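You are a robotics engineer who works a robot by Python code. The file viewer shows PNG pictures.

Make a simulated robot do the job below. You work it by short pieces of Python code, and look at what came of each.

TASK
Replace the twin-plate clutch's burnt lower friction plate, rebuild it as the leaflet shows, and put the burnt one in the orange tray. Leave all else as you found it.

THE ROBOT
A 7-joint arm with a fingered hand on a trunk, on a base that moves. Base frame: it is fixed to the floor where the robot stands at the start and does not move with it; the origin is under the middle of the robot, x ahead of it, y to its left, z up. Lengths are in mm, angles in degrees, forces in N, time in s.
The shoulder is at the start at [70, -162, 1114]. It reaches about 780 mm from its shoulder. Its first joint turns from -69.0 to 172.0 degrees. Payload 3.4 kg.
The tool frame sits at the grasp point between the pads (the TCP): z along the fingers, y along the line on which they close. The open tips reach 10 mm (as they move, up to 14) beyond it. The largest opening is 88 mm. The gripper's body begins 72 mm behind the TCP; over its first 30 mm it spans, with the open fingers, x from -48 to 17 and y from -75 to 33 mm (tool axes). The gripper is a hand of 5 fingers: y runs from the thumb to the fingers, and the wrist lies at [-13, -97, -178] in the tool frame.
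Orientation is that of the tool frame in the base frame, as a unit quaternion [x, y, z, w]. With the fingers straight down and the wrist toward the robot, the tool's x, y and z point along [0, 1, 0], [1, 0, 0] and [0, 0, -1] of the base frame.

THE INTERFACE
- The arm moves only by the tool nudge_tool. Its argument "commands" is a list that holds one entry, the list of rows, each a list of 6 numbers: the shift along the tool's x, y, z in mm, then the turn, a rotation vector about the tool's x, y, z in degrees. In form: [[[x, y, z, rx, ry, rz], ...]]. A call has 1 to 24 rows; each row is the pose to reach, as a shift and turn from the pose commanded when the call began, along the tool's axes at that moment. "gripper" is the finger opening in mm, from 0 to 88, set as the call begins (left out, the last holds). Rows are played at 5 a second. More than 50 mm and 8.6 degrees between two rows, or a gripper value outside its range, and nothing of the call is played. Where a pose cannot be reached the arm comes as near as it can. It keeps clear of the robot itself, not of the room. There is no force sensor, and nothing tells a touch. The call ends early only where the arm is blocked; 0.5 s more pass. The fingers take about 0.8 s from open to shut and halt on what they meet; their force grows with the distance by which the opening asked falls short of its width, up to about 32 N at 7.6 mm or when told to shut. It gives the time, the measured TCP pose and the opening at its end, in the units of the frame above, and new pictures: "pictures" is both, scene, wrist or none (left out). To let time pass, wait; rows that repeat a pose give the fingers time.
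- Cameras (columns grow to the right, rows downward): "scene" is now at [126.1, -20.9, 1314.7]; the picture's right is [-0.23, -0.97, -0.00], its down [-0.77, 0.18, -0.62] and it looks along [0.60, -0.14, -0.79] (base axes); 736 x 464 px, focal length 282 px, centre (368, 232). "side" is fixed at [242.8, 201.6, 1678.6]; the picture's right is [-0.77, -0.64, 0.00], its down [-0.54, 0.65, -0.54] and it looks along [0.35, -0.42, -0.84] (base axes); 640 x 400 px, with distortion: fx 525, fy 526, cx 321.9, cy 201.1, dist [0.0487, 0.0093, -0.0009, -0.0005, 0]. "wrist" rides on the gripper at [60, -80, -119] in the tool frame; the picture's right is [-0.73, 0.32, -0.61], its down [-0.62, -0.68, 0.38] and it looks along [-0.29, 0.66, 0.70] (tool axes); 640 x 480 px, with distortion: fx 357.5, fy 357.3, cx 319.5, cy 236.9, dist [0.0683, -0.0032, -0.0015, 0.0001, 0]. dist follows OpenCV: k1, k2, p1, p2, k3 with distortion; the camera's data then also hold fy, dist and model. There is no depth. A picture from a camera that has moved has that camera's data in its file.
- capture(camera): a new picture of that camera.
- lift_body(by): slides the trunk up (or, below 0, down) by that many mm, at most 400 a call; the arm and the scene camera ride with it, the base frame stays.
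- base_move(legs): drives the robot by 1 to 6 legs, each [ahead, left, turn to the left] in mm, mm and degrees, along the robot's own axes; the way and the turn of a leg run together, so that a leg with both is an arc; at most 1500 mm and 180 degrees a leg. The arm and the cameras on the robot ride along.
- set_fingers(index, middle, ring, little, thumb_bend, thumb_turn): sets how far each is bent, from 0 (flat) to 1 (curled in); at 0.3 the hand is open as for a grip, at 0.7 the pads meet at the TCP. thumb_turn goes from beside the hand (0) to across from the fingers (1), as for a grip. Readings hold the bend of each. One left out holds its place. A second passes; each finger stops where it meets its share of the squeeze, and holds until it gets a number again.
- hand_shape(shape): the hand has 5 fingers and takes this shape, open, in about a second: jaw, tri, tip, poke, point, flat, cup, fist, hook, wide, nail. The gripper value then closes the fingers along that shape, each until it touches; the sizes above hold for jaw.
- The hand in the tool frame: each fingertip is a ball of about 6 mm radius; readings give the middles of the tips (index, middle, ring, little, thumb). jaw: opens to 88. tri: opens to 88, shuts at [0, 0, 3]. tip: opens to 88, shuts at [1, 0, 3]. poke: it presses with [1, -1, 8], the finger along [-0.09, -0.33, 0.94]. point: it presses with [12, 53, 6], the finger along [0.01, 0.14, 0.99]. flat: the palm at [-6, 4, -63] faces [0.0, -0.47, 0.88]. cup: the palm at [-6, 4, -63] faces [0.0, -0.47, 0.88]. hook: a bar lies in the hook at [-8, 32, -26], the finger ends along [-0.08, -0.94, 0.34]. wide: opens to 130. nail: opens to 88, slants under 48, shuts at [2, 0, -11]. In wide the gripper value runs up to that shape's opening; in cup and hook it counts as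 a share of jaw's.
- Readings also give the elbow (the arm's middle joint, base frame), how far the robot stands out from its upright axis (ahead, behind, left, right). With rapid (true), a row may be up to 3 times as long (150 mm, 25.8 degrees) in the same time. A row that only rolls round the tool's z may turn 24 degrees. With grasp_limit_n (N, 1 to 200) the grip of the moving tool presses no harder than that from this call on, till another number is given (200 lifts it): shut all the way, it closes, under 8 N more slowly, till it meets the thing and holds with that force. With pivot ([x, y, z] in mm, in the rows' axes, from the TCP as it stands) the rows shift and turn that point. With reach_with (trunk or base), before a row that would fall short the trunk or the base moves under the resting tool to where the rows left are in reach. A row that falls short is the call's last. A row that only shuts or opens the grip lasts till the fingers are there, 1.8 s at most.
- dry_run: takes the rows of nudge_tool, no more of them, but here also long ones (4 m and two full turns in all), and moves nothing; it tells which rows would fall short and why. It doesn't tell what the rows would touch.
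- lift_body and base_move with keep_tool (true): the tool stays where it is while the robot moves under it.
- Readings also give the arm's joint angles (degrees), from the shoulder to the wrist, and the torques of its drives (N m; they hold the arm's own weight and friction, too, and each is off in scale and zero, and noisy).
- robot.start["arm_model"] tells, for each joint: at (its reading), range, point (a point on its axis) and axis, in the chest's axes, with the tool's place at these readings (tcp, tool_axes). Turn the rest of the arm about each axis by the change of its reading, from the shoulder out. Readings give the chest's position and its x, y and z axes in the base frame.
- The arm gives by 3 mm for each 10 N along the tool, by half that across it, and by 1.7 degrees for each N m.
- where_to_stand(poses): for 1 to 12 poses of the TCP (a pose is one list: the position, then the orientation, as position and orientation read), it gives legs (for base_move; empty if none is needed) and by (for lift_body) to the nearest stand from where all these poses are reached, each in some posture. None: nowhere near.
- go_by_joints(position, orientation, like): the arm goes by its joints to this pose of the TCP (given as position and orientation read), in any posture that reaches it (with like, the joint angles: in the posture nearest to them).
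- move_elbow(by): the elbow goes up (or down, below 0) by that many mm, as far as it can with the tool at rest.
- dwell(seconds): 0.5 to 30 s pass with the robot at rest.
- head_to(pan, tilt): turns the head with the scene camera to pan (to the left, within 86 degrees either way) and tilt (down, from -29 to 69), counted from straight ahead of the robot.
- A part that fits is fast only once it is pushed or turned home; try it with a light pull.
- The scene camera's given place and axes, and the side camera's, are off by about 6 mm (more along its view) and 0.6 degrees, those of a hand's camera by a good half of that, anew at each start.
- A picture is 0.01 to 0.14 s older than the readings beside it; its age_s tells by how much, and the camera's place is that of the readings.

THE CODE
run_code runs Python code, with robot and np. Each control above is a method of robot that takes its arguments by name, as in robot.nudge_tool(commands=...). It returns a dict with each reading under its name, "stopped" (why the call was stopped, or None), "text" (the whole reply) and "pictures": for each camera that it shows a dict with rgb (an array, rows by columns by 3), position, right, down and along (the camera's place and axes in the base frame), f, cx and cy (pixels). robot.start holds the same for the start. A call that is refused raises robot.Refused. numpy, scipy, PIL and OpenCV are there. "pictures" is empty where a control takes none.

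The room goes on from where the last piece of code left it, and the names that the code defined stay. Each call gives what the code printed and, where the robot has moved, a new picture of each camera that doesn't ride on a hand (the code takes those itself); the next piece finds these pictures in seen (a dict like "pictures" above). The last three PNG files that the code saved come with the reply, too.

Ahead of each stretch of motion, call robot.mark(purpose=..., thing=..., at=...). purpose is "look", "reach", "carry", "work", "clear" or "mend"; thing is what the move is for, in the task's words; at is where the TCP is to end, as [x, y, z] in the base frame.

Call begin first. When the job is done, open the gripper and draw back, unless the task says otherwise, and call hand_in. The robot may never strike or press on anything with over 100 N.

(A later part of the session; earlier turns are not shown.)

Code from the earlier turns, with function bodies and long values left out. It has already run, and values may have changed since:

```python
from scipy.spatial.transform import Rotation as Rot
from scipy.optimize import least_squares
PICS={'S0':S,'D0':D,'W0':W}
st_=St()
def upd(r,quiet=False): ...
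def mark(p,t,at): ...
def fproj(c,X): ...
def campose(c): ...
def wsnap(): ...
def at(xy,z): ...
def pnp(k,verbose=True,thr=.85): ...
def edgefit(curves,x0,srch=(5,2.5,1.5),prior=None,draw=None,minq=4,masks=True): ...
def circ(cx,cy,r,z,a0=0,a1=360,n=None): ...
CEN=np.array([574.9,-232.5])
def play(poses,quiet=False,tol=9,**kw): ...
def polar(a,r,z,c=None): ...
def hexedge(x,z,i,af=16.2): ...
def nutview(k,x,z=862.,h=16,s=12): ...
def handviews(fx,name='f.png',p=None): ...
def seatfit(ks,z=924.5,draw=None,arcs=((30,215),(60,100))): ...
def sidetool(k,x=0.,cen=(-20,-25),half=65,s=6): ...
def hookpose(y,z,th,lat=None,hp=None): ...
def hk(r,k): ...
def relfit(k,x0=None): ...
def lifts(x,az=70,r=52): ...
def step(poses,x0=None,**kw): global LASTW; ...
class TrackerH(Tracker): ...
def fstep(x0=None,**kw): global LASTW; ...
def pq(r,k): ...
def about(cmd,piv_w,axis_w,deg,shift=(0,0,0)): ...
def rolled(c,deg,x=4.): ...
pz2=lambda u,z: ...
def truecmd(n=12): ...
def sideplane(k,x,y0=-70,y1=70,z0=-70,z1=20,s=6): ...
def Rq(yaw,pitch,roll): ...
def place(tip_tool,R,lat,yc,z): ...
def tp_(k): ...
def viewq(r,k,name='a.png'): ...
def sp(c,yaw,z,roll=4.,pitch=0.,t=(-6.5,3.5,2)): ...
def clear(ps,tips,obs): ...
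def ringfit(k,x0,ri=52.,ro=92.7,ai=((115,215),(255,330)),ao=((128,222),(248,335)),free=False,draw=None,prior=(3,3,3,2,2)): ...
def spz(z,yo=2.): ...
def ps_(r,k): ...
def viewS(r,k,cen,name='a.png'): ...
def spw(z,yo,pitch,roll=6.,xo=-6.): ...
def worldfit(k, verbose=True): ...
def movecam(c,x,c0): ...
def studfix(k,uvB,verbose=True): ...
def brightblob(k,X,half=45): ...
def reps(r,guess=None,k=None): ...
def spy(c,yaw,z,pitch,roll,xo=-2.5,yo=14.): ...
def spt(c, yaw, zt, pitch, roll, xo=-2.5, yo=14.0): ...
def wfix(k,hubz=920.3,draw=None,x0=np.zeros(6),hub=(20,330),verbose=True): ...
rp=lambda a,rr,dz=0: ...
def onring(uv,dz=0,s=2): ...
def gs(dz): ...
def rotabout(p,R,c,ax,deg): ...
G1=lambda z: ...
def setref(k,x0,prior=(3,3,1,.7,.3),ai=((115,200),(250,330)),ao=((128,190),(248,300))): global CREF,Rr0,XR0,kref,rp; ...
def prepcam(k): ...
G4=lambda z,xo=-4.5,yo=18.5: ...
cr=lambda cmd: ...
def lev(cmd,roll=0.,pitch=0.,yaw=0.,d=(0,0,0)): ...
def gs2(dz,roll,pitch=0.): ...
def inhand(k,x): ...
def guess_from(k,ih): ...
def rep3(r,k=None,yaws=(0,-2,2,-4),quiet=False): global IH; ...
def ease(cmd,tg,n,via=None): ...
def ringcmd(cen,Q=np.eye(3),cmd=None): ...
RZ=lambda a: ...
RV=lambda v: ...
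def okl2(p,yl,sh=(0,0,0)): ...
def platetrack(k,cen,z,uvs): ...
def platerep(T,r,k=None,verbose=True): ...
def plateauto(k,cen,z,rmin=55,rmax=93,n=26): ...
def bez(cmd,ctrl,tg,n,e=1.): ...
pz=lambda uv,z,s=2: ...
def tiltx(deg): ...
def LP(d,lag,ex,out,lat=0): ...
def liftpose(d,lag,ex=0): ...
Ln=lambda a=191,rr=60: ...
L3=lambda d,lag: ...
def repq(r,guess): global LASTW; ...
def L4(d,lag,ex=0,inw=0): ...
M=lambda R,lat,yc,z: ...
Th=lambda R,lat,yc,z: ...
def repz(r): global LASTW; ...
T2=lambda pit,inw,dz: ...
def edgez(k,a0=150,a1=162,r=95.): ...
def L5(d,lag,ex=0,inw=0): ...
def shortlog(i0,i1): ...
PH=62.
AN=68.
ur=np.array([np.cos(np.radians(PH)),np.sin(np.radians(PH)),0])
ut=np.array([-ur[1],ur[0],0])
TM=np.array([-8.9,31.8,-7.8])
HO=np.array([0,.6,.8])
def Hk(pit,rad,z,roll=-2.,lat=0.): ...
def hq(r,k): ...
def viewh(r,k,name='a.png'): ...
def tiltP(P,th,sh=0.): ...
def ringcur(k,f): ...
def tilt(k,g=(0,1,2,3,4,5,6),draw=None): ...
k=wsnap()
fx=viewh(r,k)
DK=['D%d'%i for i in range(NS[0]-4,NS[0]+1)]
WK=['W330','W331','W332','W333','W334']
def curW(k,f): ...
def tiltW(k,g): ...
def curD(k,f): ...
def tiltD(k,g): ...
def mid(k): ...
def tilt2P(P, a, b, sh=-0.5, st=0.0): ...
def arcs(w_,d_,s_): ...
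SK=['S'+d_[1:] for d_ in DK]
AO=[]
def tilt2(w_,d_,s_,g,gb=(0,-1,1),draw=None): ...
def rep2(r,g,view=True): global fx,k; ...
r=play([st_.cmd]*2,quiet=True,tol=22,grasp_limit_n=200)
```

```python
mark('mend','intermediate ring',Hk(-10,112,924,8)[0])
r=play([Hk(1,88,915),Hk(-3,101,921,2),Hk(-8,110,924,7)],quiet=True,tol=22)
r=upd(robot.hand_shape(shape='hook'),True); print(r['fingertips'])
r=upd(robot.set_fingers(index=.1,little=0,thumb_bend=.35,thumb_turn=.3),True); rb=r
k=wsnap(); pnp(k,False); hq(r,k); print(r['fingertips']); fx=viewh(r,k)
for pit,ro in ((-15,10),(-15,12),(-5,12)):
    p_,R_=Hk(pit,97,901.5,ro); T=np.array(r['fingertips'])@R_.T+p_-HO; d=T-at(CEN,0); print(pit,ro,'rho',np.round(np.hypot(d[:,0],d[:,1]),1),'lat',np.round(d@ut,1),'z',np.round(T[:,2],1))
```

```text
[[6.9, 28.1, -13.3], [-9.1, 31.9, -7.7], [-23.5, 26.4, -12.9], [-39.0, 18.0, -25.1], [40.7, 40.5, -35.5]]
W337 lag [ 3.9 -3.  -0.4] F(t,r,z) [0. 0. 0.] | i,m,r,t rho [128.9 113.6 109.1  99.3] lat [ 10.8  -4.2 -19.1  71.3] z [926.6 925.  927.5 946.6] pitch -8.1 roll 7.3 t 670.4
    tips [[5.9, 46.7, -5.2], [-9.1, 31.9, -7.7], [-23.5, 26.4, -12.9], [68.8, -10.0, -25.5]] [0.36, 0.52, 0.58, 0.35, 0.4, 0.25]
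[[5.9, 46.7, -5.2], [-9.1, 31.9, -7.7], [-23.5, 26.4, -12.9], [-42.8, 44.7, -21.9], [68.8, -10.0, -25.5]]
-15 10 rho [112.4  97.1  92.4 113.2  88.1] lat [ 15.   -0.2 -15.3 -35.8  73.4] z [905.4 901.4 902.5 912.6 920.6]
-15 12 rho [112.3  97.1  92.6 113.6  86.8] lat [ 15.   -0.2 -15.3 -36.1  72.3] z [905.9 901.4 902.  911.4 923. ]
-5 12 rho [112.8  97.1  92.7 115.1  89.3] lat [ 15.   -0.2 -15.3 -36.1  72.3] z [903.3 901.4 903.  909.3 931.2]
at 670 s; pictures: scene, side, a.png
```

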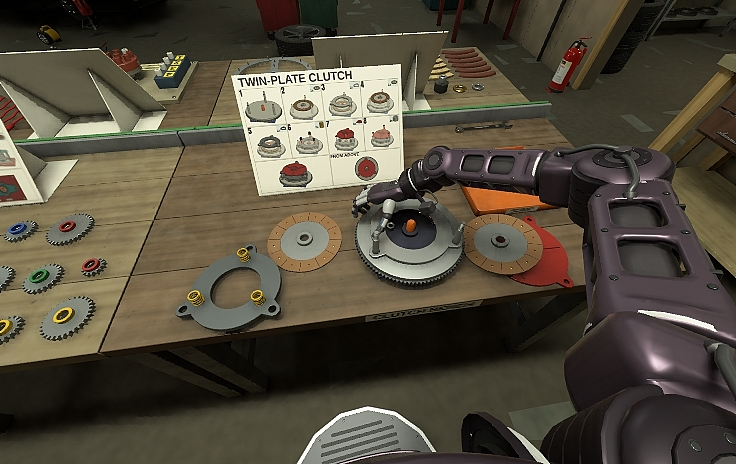

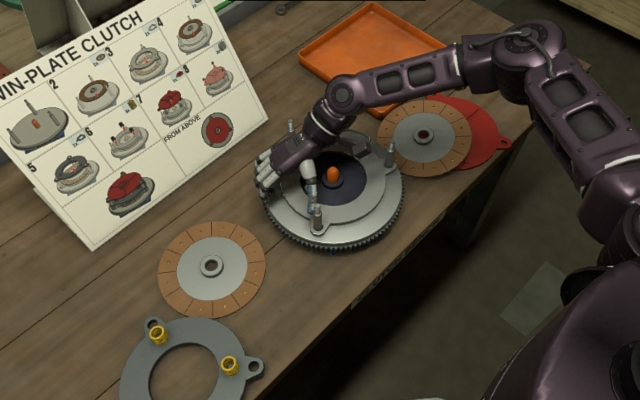

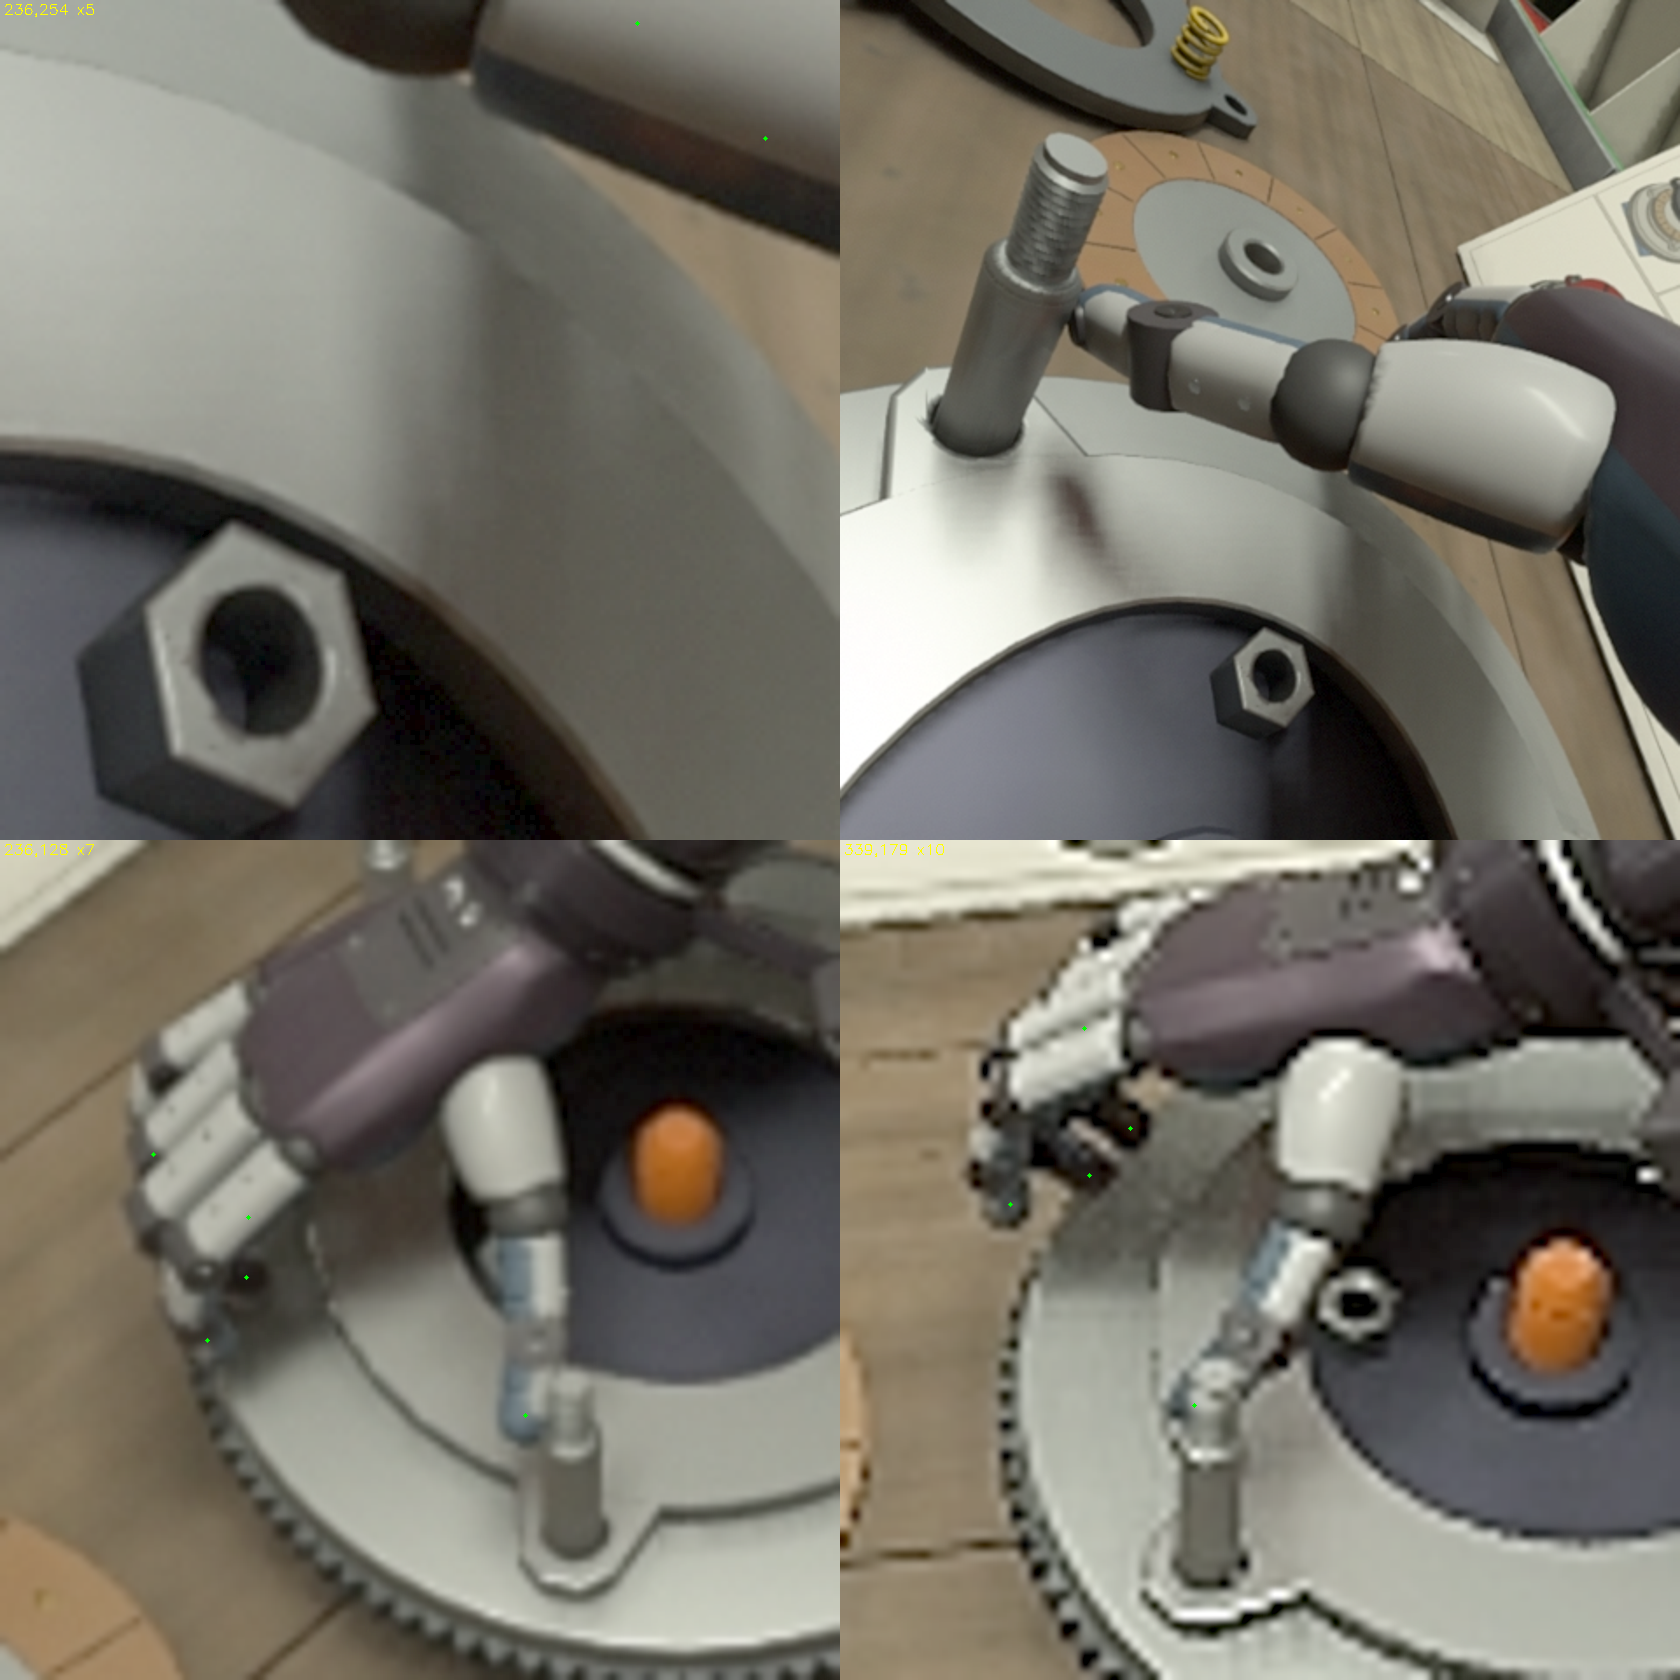

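```python
YH=70.
def Hk(pit,rad,z,roll=12.,lat=2.,yaw=None):
    R=Rq(YH if yaw is None else yaw,pit,roll); return (at(CEN,z)+rad*ur+lat*ut-R@TM+HO,R)
r=play([Hk(-9,110,924,8,-7,63),Hk(-11,110,921,10,-5,67),Hk(-13,110,917,12,1)],quiet=True,tol=12); rb=r
k=wsnap(); pnp(k,False); hq(r,k); print(r['fingertips']); fx=viewh(r,k)
```

```text
W338 lag [1.1 2.  0.7] F(t,r,z) [0. 0. 0.] | i,m,r,t rho [145.1 108.6 106.2  67.1] lat [ 20.6   0.2 -15.7  63.4] z [932.  917.3 918.  935.8] pitch -13.5 roll 11.7 t 671.6
    tips [[6.9, 71.9, -10.0], [-9.1, 31.9, -7.7], [-23.5, 26.4, -12.9], [71.8, -38.2, -27.1]] [0.11, 0.52, 0.58, 0.04, 0.36, 0.42]
[[6.9, 71.9, -10.0], [-9.1, 31.9, -7.7], [-23.5, 26.4, -12.9], [-45.7, 61.5, -28.7], [71.8, -38.2, -27.1]]
at 672 s; pictures: scene, side, a.png
```

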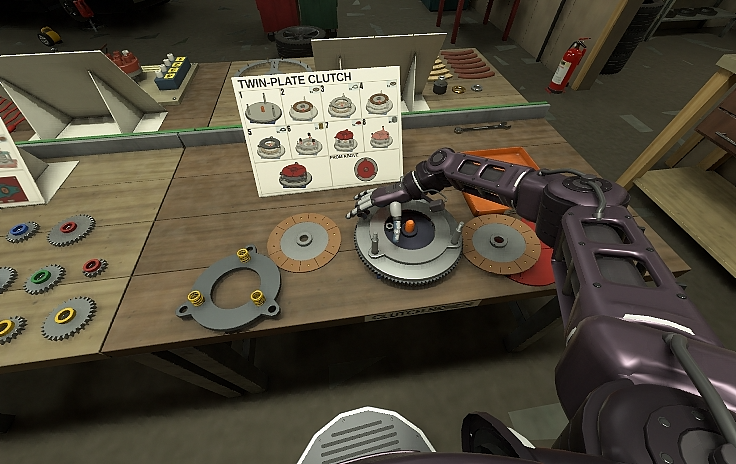

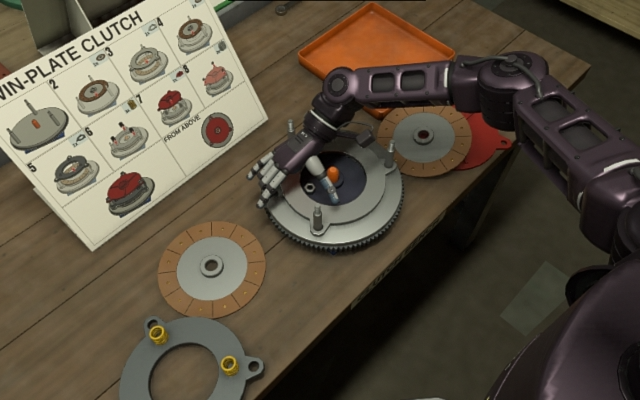

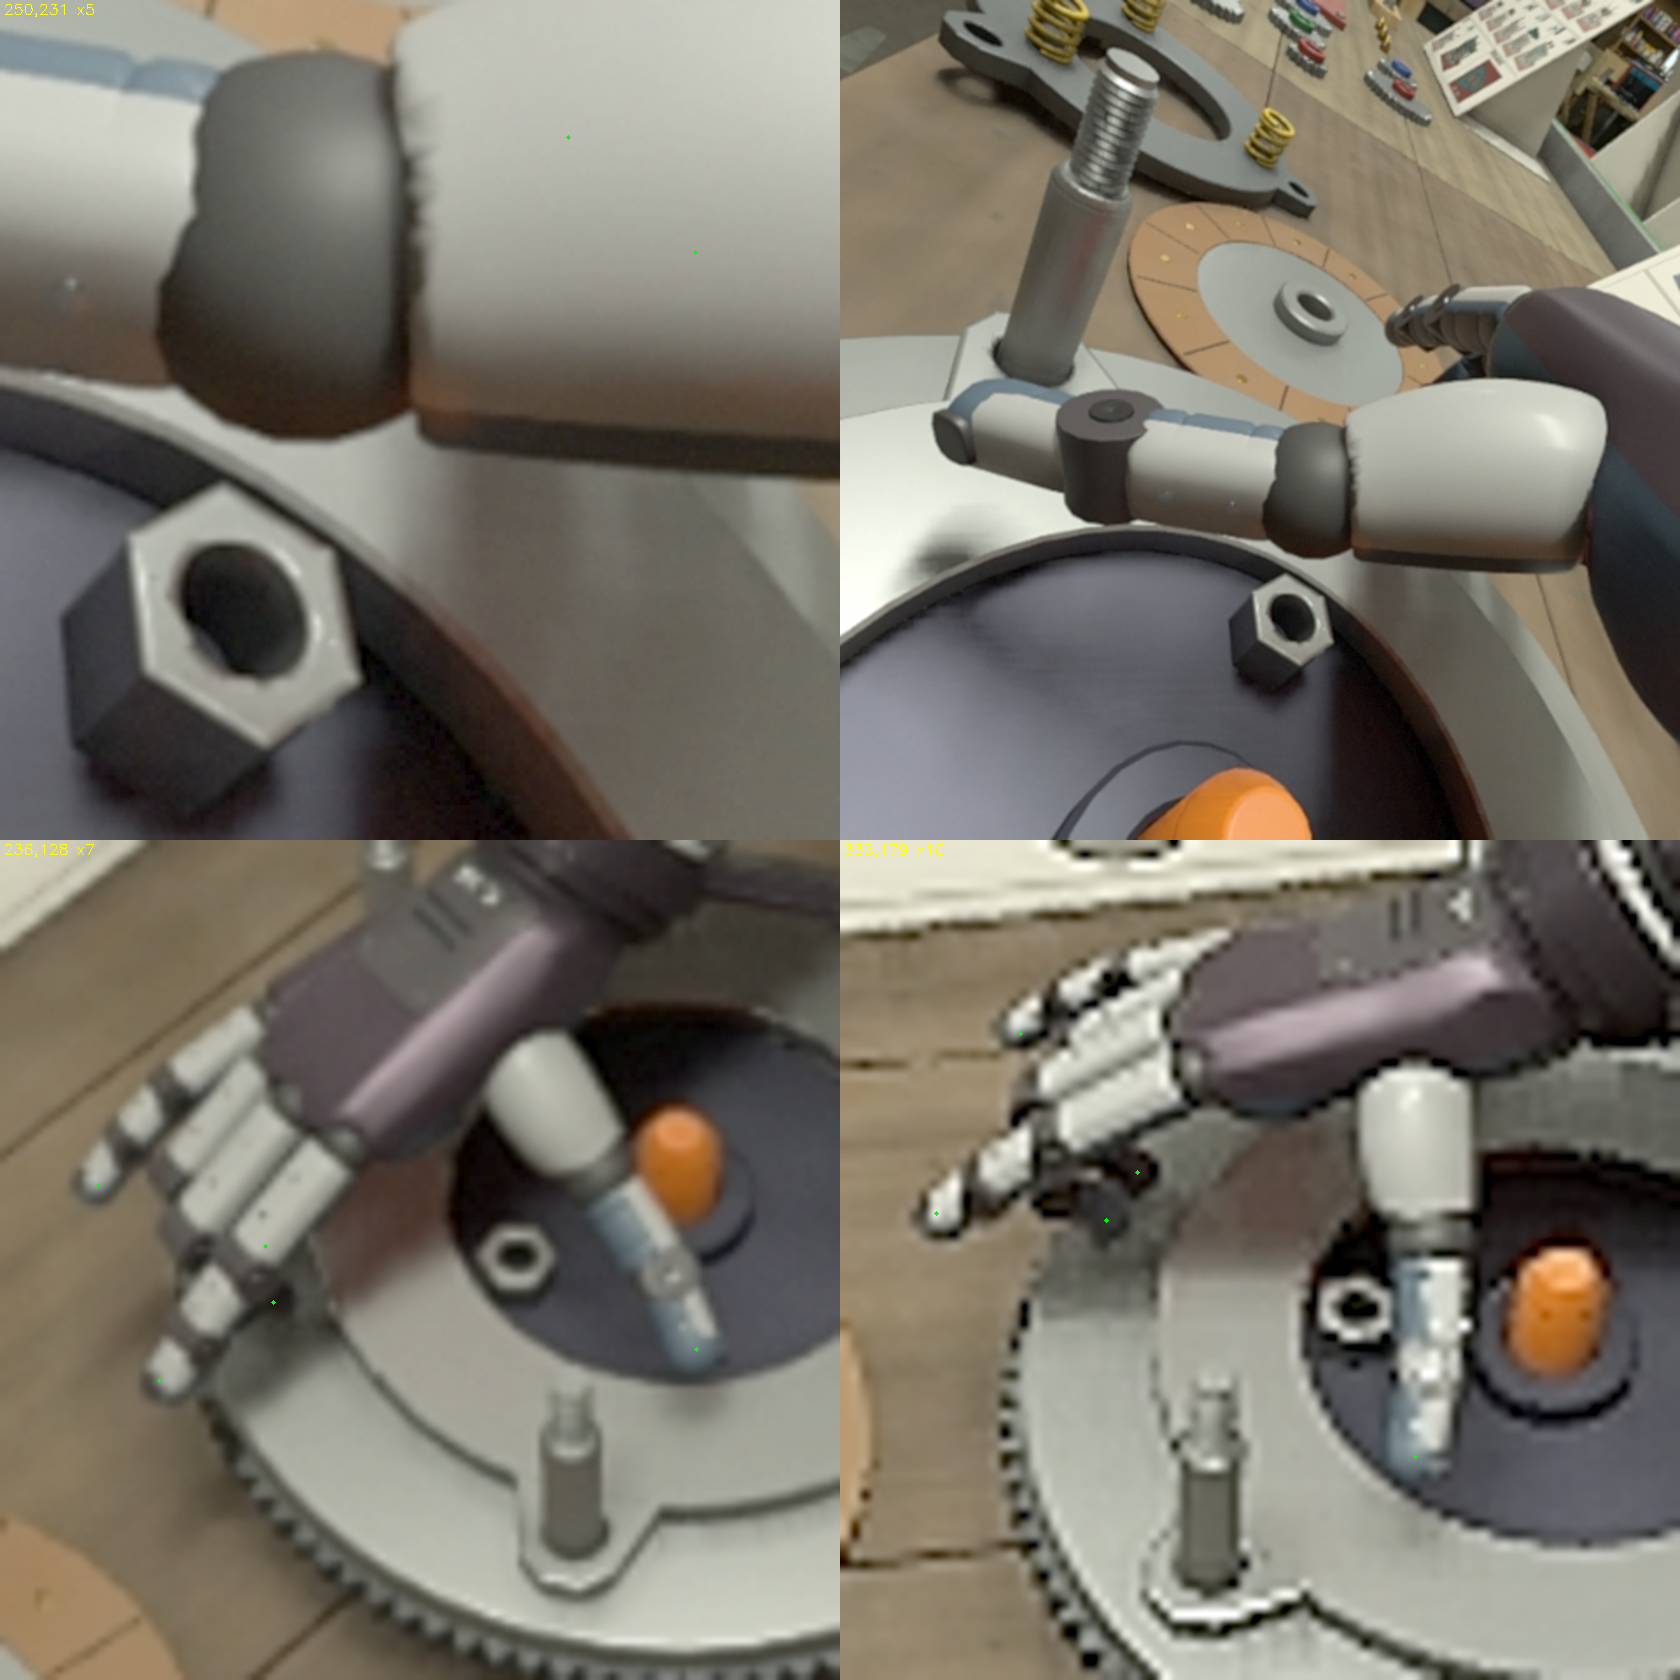

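```python
mark('reach','intermediate ring',Hk(-12,97,901.5)[0])
r=play([Hk(-12,109,909,13),Hk(-12,107.5,903.5,13),Hk(-12,104.5,901.5,13)],quiet=True); rb=r
k=wsnap(); pnp(k,False); hq(r,k); print(r['fingertips']); fx=viewh(r,k)
```

```text
W339 lag [0.7 0.5 0.7] F(t,r,z) [0. 0. 0.] | i,m,r,t rho [140.  104.6 102.   67.2] lat [ 21.8   1.4 -14.5  64.5] z [915.6 901.7 902.2 923.2] pitch -12.3 roll 12.9 t 672.6
    tips [[7.4, 70.2, -9.9], [-9.1, 31.9, -7.7], [-23.5, 26.4, -12.9], [71.8, -38.2, -27.1]] [0.11, 0.52, 0.58, 0.01, 0.35, 0.4]
[[7.4, 70.2, -9.9], [-9.1, 31.9, -7.7], [-23.5, 26.4, -12.9], [-45.5, 63.7, -30.8], [71.8, -38.2, -27.1]]
at 673 s; pictures: scene, side, a.png
```

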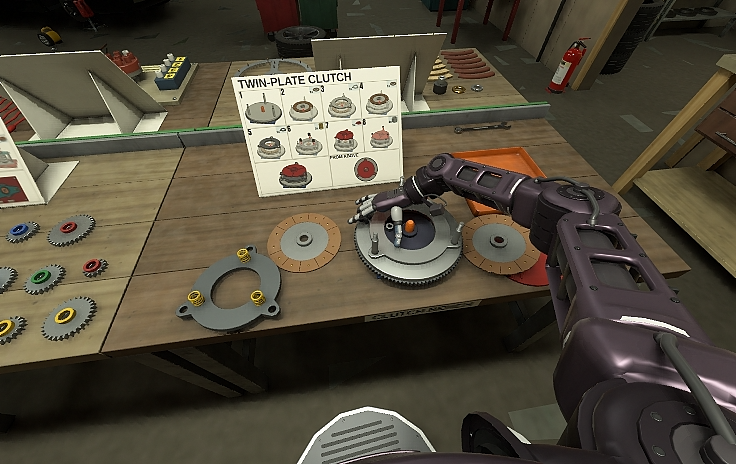

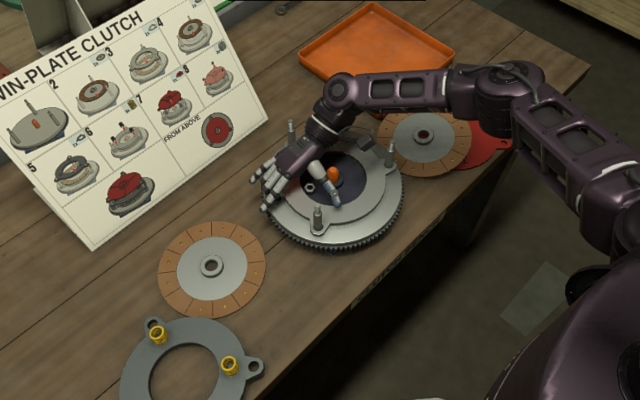

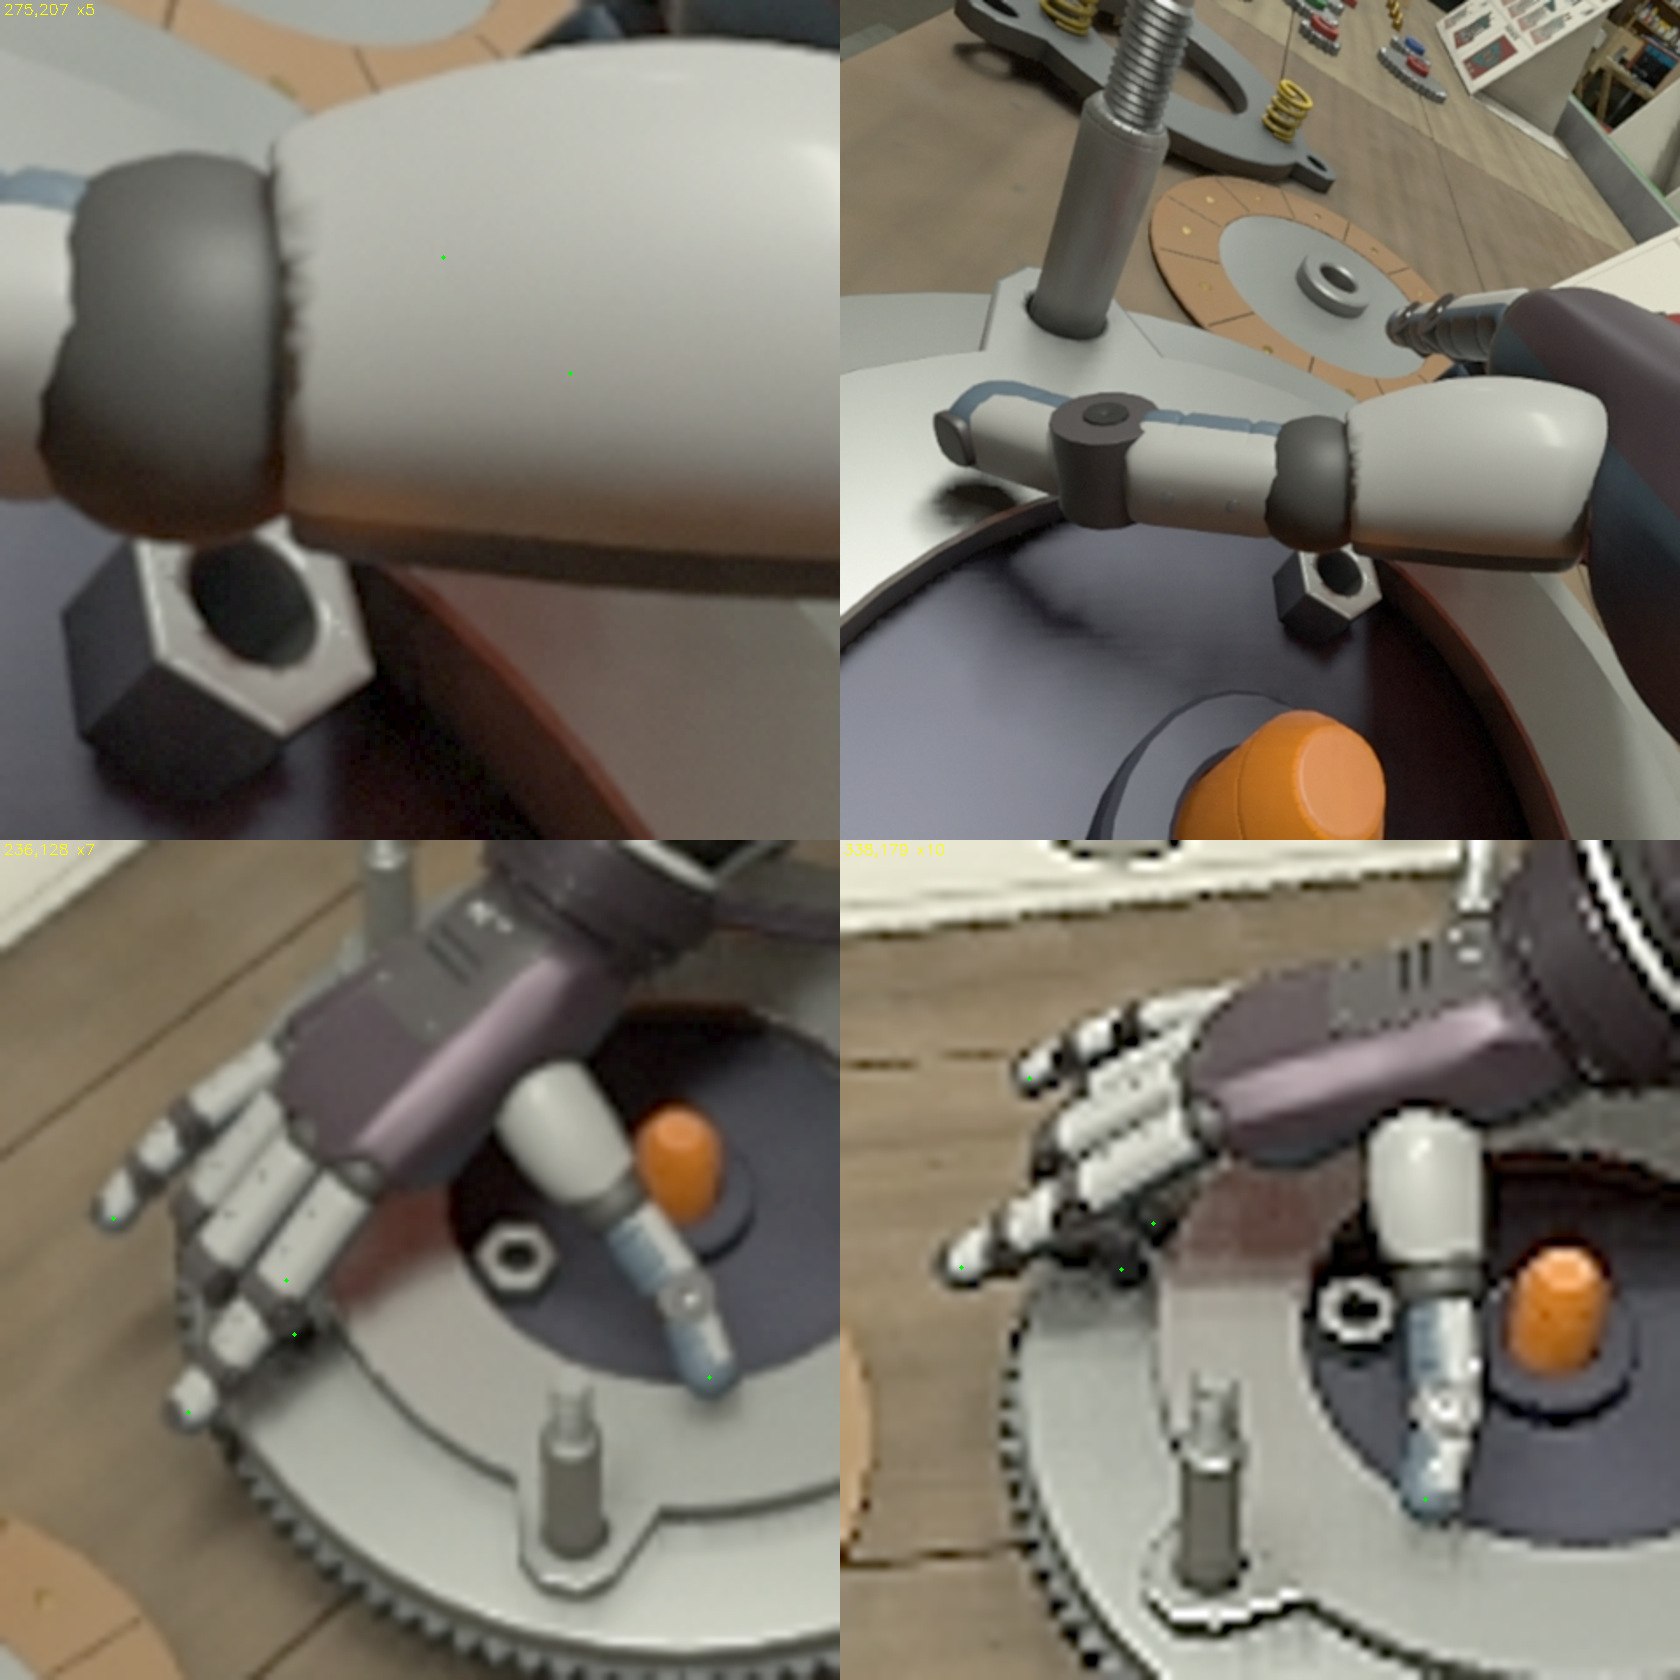

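```python
def arcs(w_,d_,s_):
    return [(w_,60.2,907.4,150,190,14),(w_,60.2,907.4,0,45,16),(d_,60.2,908.3,85,125,14),(d_,60.2,908.3,175,250,18),(d_,95,908.3,130,215,24),(s_,60.2,908.3,95,135,12),(s_,95,908.3,135,215,20),(d_,95,908.3,80,100,8)]
def calarcs(w_,d_,s_):
    AO[:]=[]
    for (kk,rr,z,a0,a1,n) in arcs(w_,d_,s_):
        x,info=edgefit([(kk,lambda x:circ(CEN[0],CEN[1],rr,z+x[0],a0,a1,n)-.5*ur)],[0.5],srch=(5 if kk[0]=='W' else 1.5,1.3),prior=[2.],masks=False,minq=2.5); AO.append(x[0]); print(kk,rr,a0,np.round(x,2),info,end=' | ')
    print()
mark('work','intermediate ring',Hk(-12,84,898)[0])
r=play([Hk(-12,99,900.3,13),Hk(-12,93,899,13),Hk(-12,88,898,13),Hk(-12,84,897.5,13)],quiet=True,tol=20)
k=wsnap(); pnp(k,False); hq(r,k); fx=viewh(r,k); calarcs(k,fx[1],fx[0]); x=tilt2(k,fx[1],fx[0],(.2,),gb=(0,))
```

```text
W340 lag [ 1.3 -6.5 -1.8] F(t,r,z) [  3.2 -13.6  -1.5] | i,m,r,t rho [126.6  97.1  96.5  64. ] lat [ 21.4   1.8 -14.3  63.8] z [914.2 902.9 902.  921.4] pitch -12.4 roll 12.7 t 673.7
    tips [[7.4, 70.2, -9.9], [-8.7, 38.4, -8.9], [-24.0, 34.4, -12.4], [71.8, -38.2, -27.1]] [0.1, 0.45, 0.49, 0.01, 0.33, 0.39]
W340 60.2 150 [1.14] 12:0.25 | W340 60.2 0 [1.11] 15:0.13 | D94 60.2 85 [1.] 14:0.16 | D94 60.2 175 [0.12] 18:0.11 | D94 95 130 [1.4] 23:0.30 | S94 60.2 95 [0.57] 12:0.08 | S94 95 135 [0.75] 20:0.15 | D94 95 80 [1.66] 8:0.15 | 
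    tilt [-0.11 -0.08 -0.02 -0.21 -0.12] 12:0.17 15:0.11 14:0.15 18:0.11 23:0.28 12:0.08 20:0.12 8:0.15 outer edge 900.3  inner at nut 900.4
at 674 s; pictures: scene, side, a.png
```

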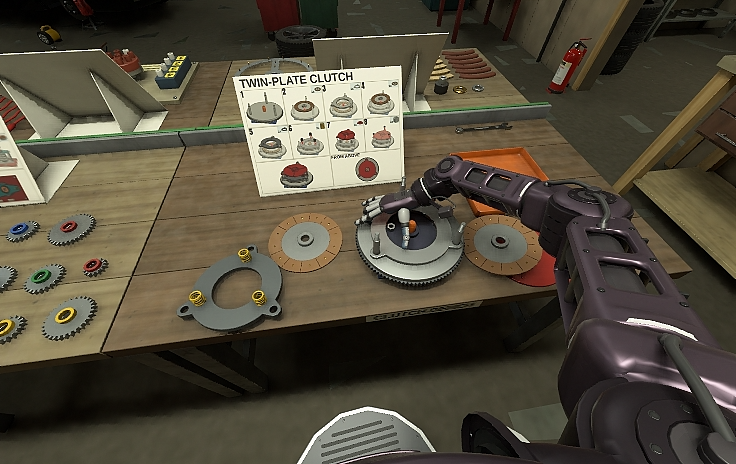

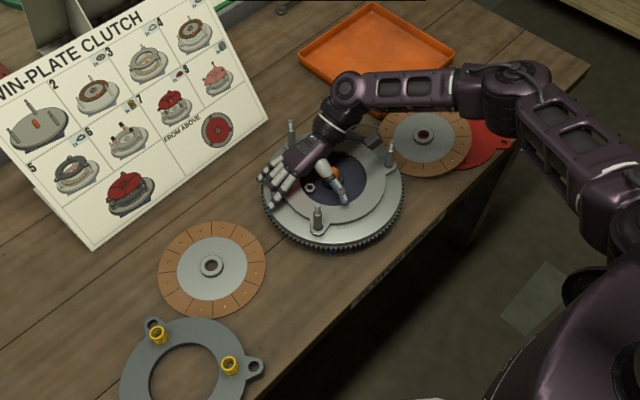

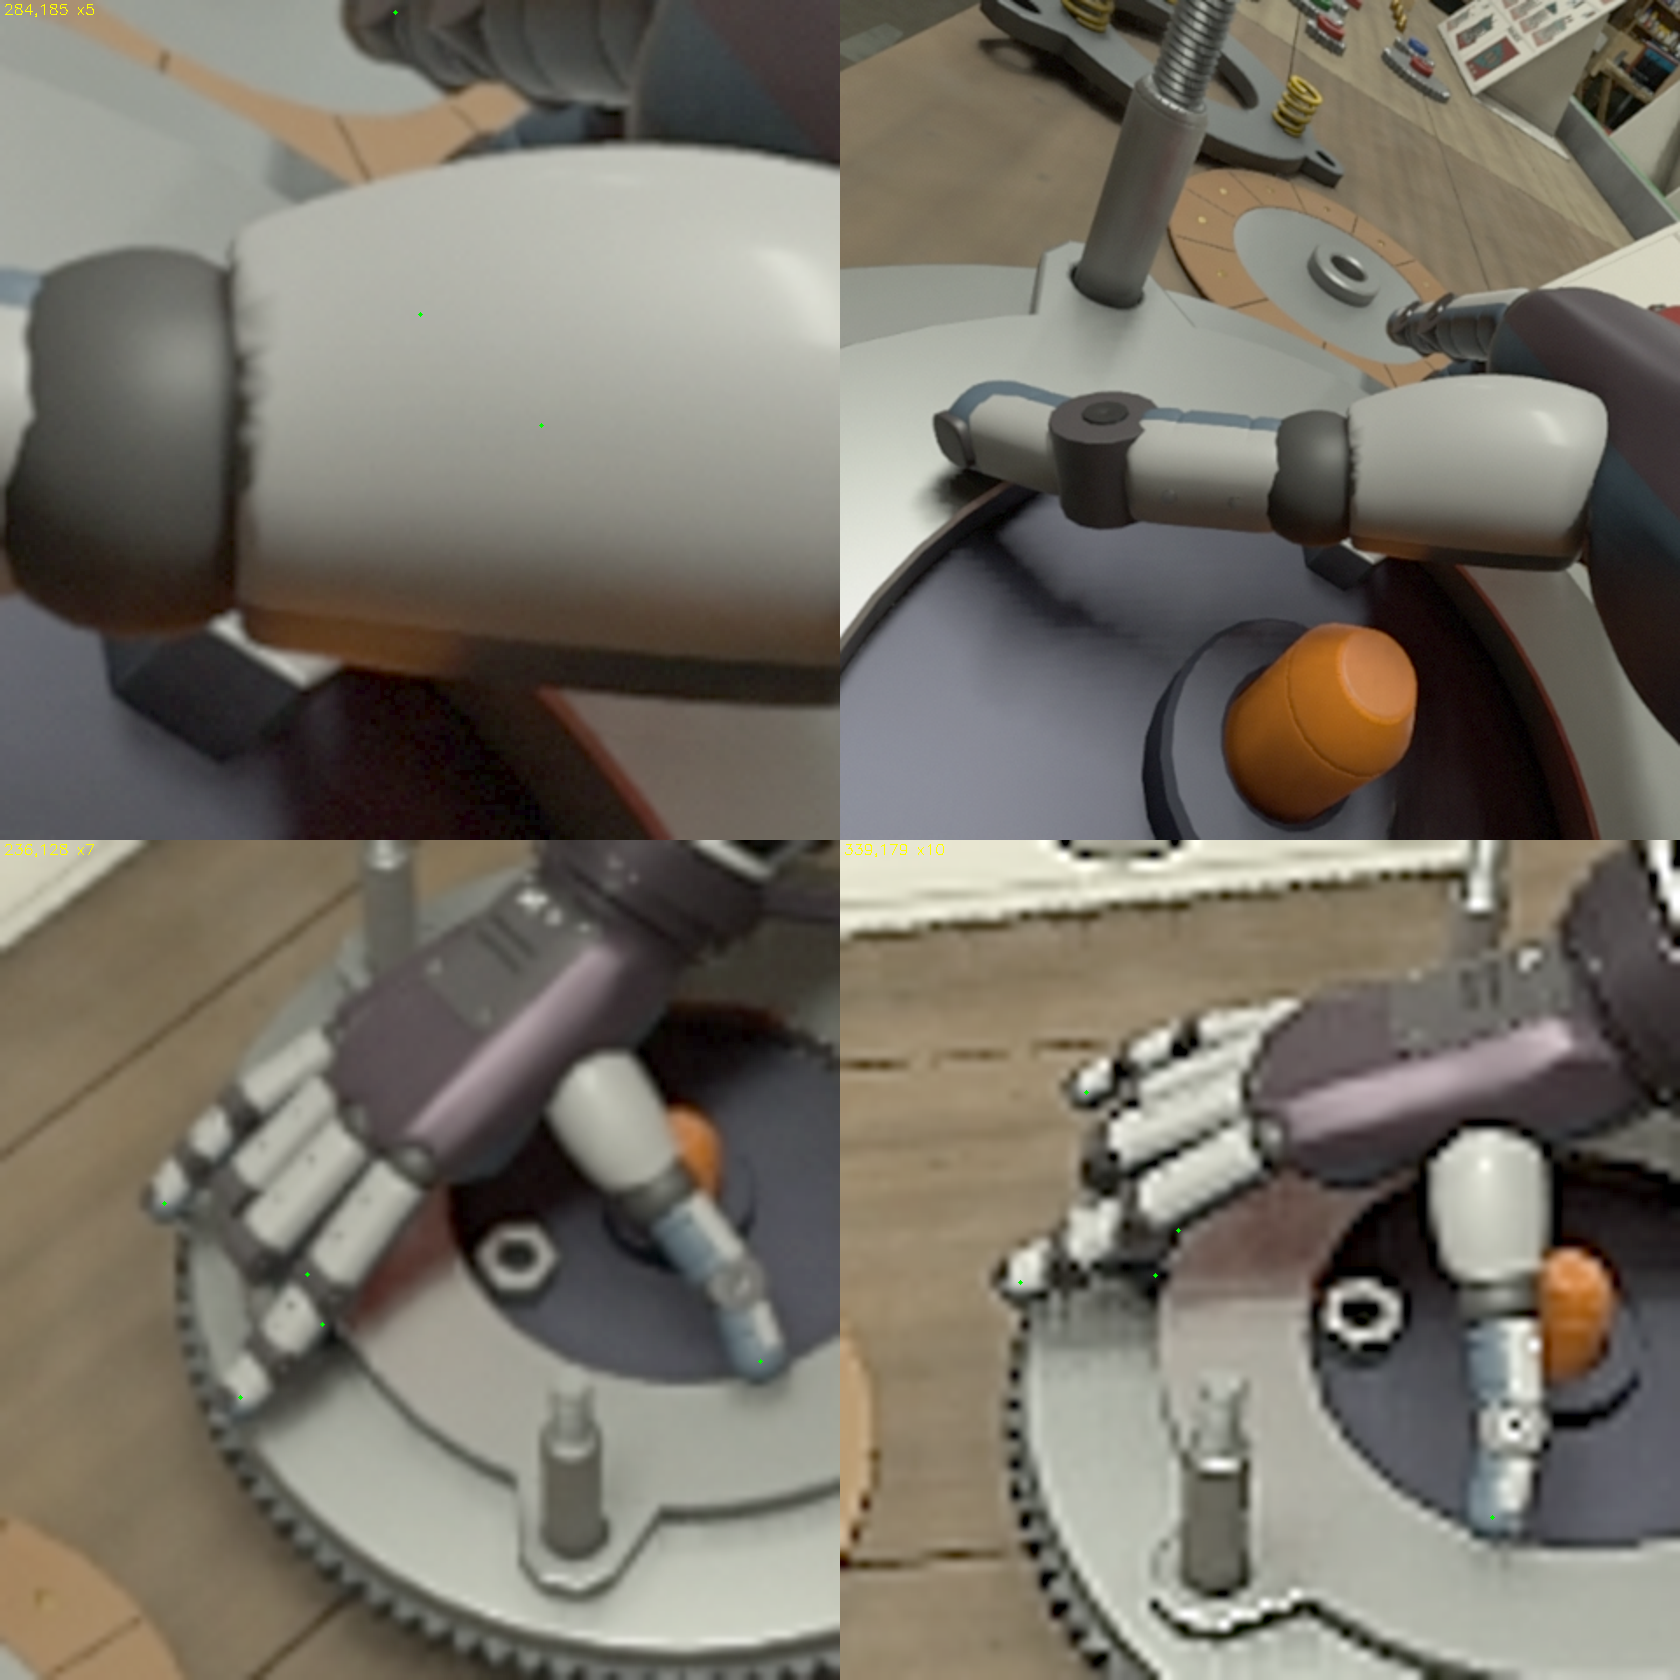

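```python
def tri2(obs):
    def res(X): return np.concatenate([fproj(PICS[k_],X[None])[0]-np.array(u) for k_,u in obs])
    o=least_squares(res,at(CEN,940.)); return o.x,np.round(o.fun,1)
X,e=tri2([(k,(308.6,273.)),(fx[1],(328.6,178.7)),(fx[0],(335+1488/10-84,179+(1295-840)/10))]); p,R=campose(PICS[k])
print(X,e,(X-at(CEN,0))@np.c_[ur,ut,[0,0,1]],'tool',R.T@(X-p),'radius',38/357*np.linalg.norm(X-PICS[k]['position']))
X2,e=tri2([(k,((1480-840)/1.75+40,470/1.75)),(fx[1],(236+605/7,128+(1120-840)/7)),(fx[0],(335+(1488-840)/10,179+(1195-840)/10))])
print(X2,e,(X2-at(CEN,0))@np.c_[ur,ut,[0,0,1]],'tool',R.T@(X2-p),'radius',50/357*np.linalg.norm(X2-PICS[k]['position']))
```

```text
[ 564.01 -206.82  936.98] [ 0.3 -0.1 -0.7  1.5  2.6  1.6] [ 17.57  21.67 936.98] tool [ 32.51 -28.48 -50.34] radius 10.010882046305491
[ 583.06 -210.31  952.19] [-0.1 -0.1 -1.7 -0.1  2.3  0.5] [ 23.42   3.21 952.19] tool [ 17.09 -22.08 -68.44] radius 12.942091751412736
at 674 s; pictures: none, as the robot has not moved
```

```python
r=play([Hk(-12,79,896.7,12.5),Hk(-12,74,896,12)],quiet=True,tol=22)
k=wsnap(); pnp(k,False); hq(r,k); fx=viewh(r,k); x=tilt2(k,fx[1],fx[0],(.2,),gb=(0,))
```

```text
W341 lag [  1.7 -11.7  -2.3] F(t,r,z) [  4.  -21.2  -1.9] | i,m,r,t rho [121.8  97.4  95.3  63.7] lat [ 21.5   1.4 -14.9  63.7] z [912.9 902.2 901.7 919.2] pitch -12.4 roll 11.8 t 674.5
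    tips [[7.4, 70.2, -9.9], [-9.9, 43.3, -8.4], [-25.0, 37.7, -12.4], [71.8, -38.2, -27.1]] [0.1, 0.4, 0.44, 0.01, 0.33, 0.4]
    tilt [ 0.   -0.    0.29 -0.46 -0.29] 13:0.33 13:0.09 14:0.15 18:0.14 23:0.29 12:0.12 20:0.23 8:0.14 outer edge 900.3  inner at nut 900.3
at 674 s; pictures: scene, side, a.png
```

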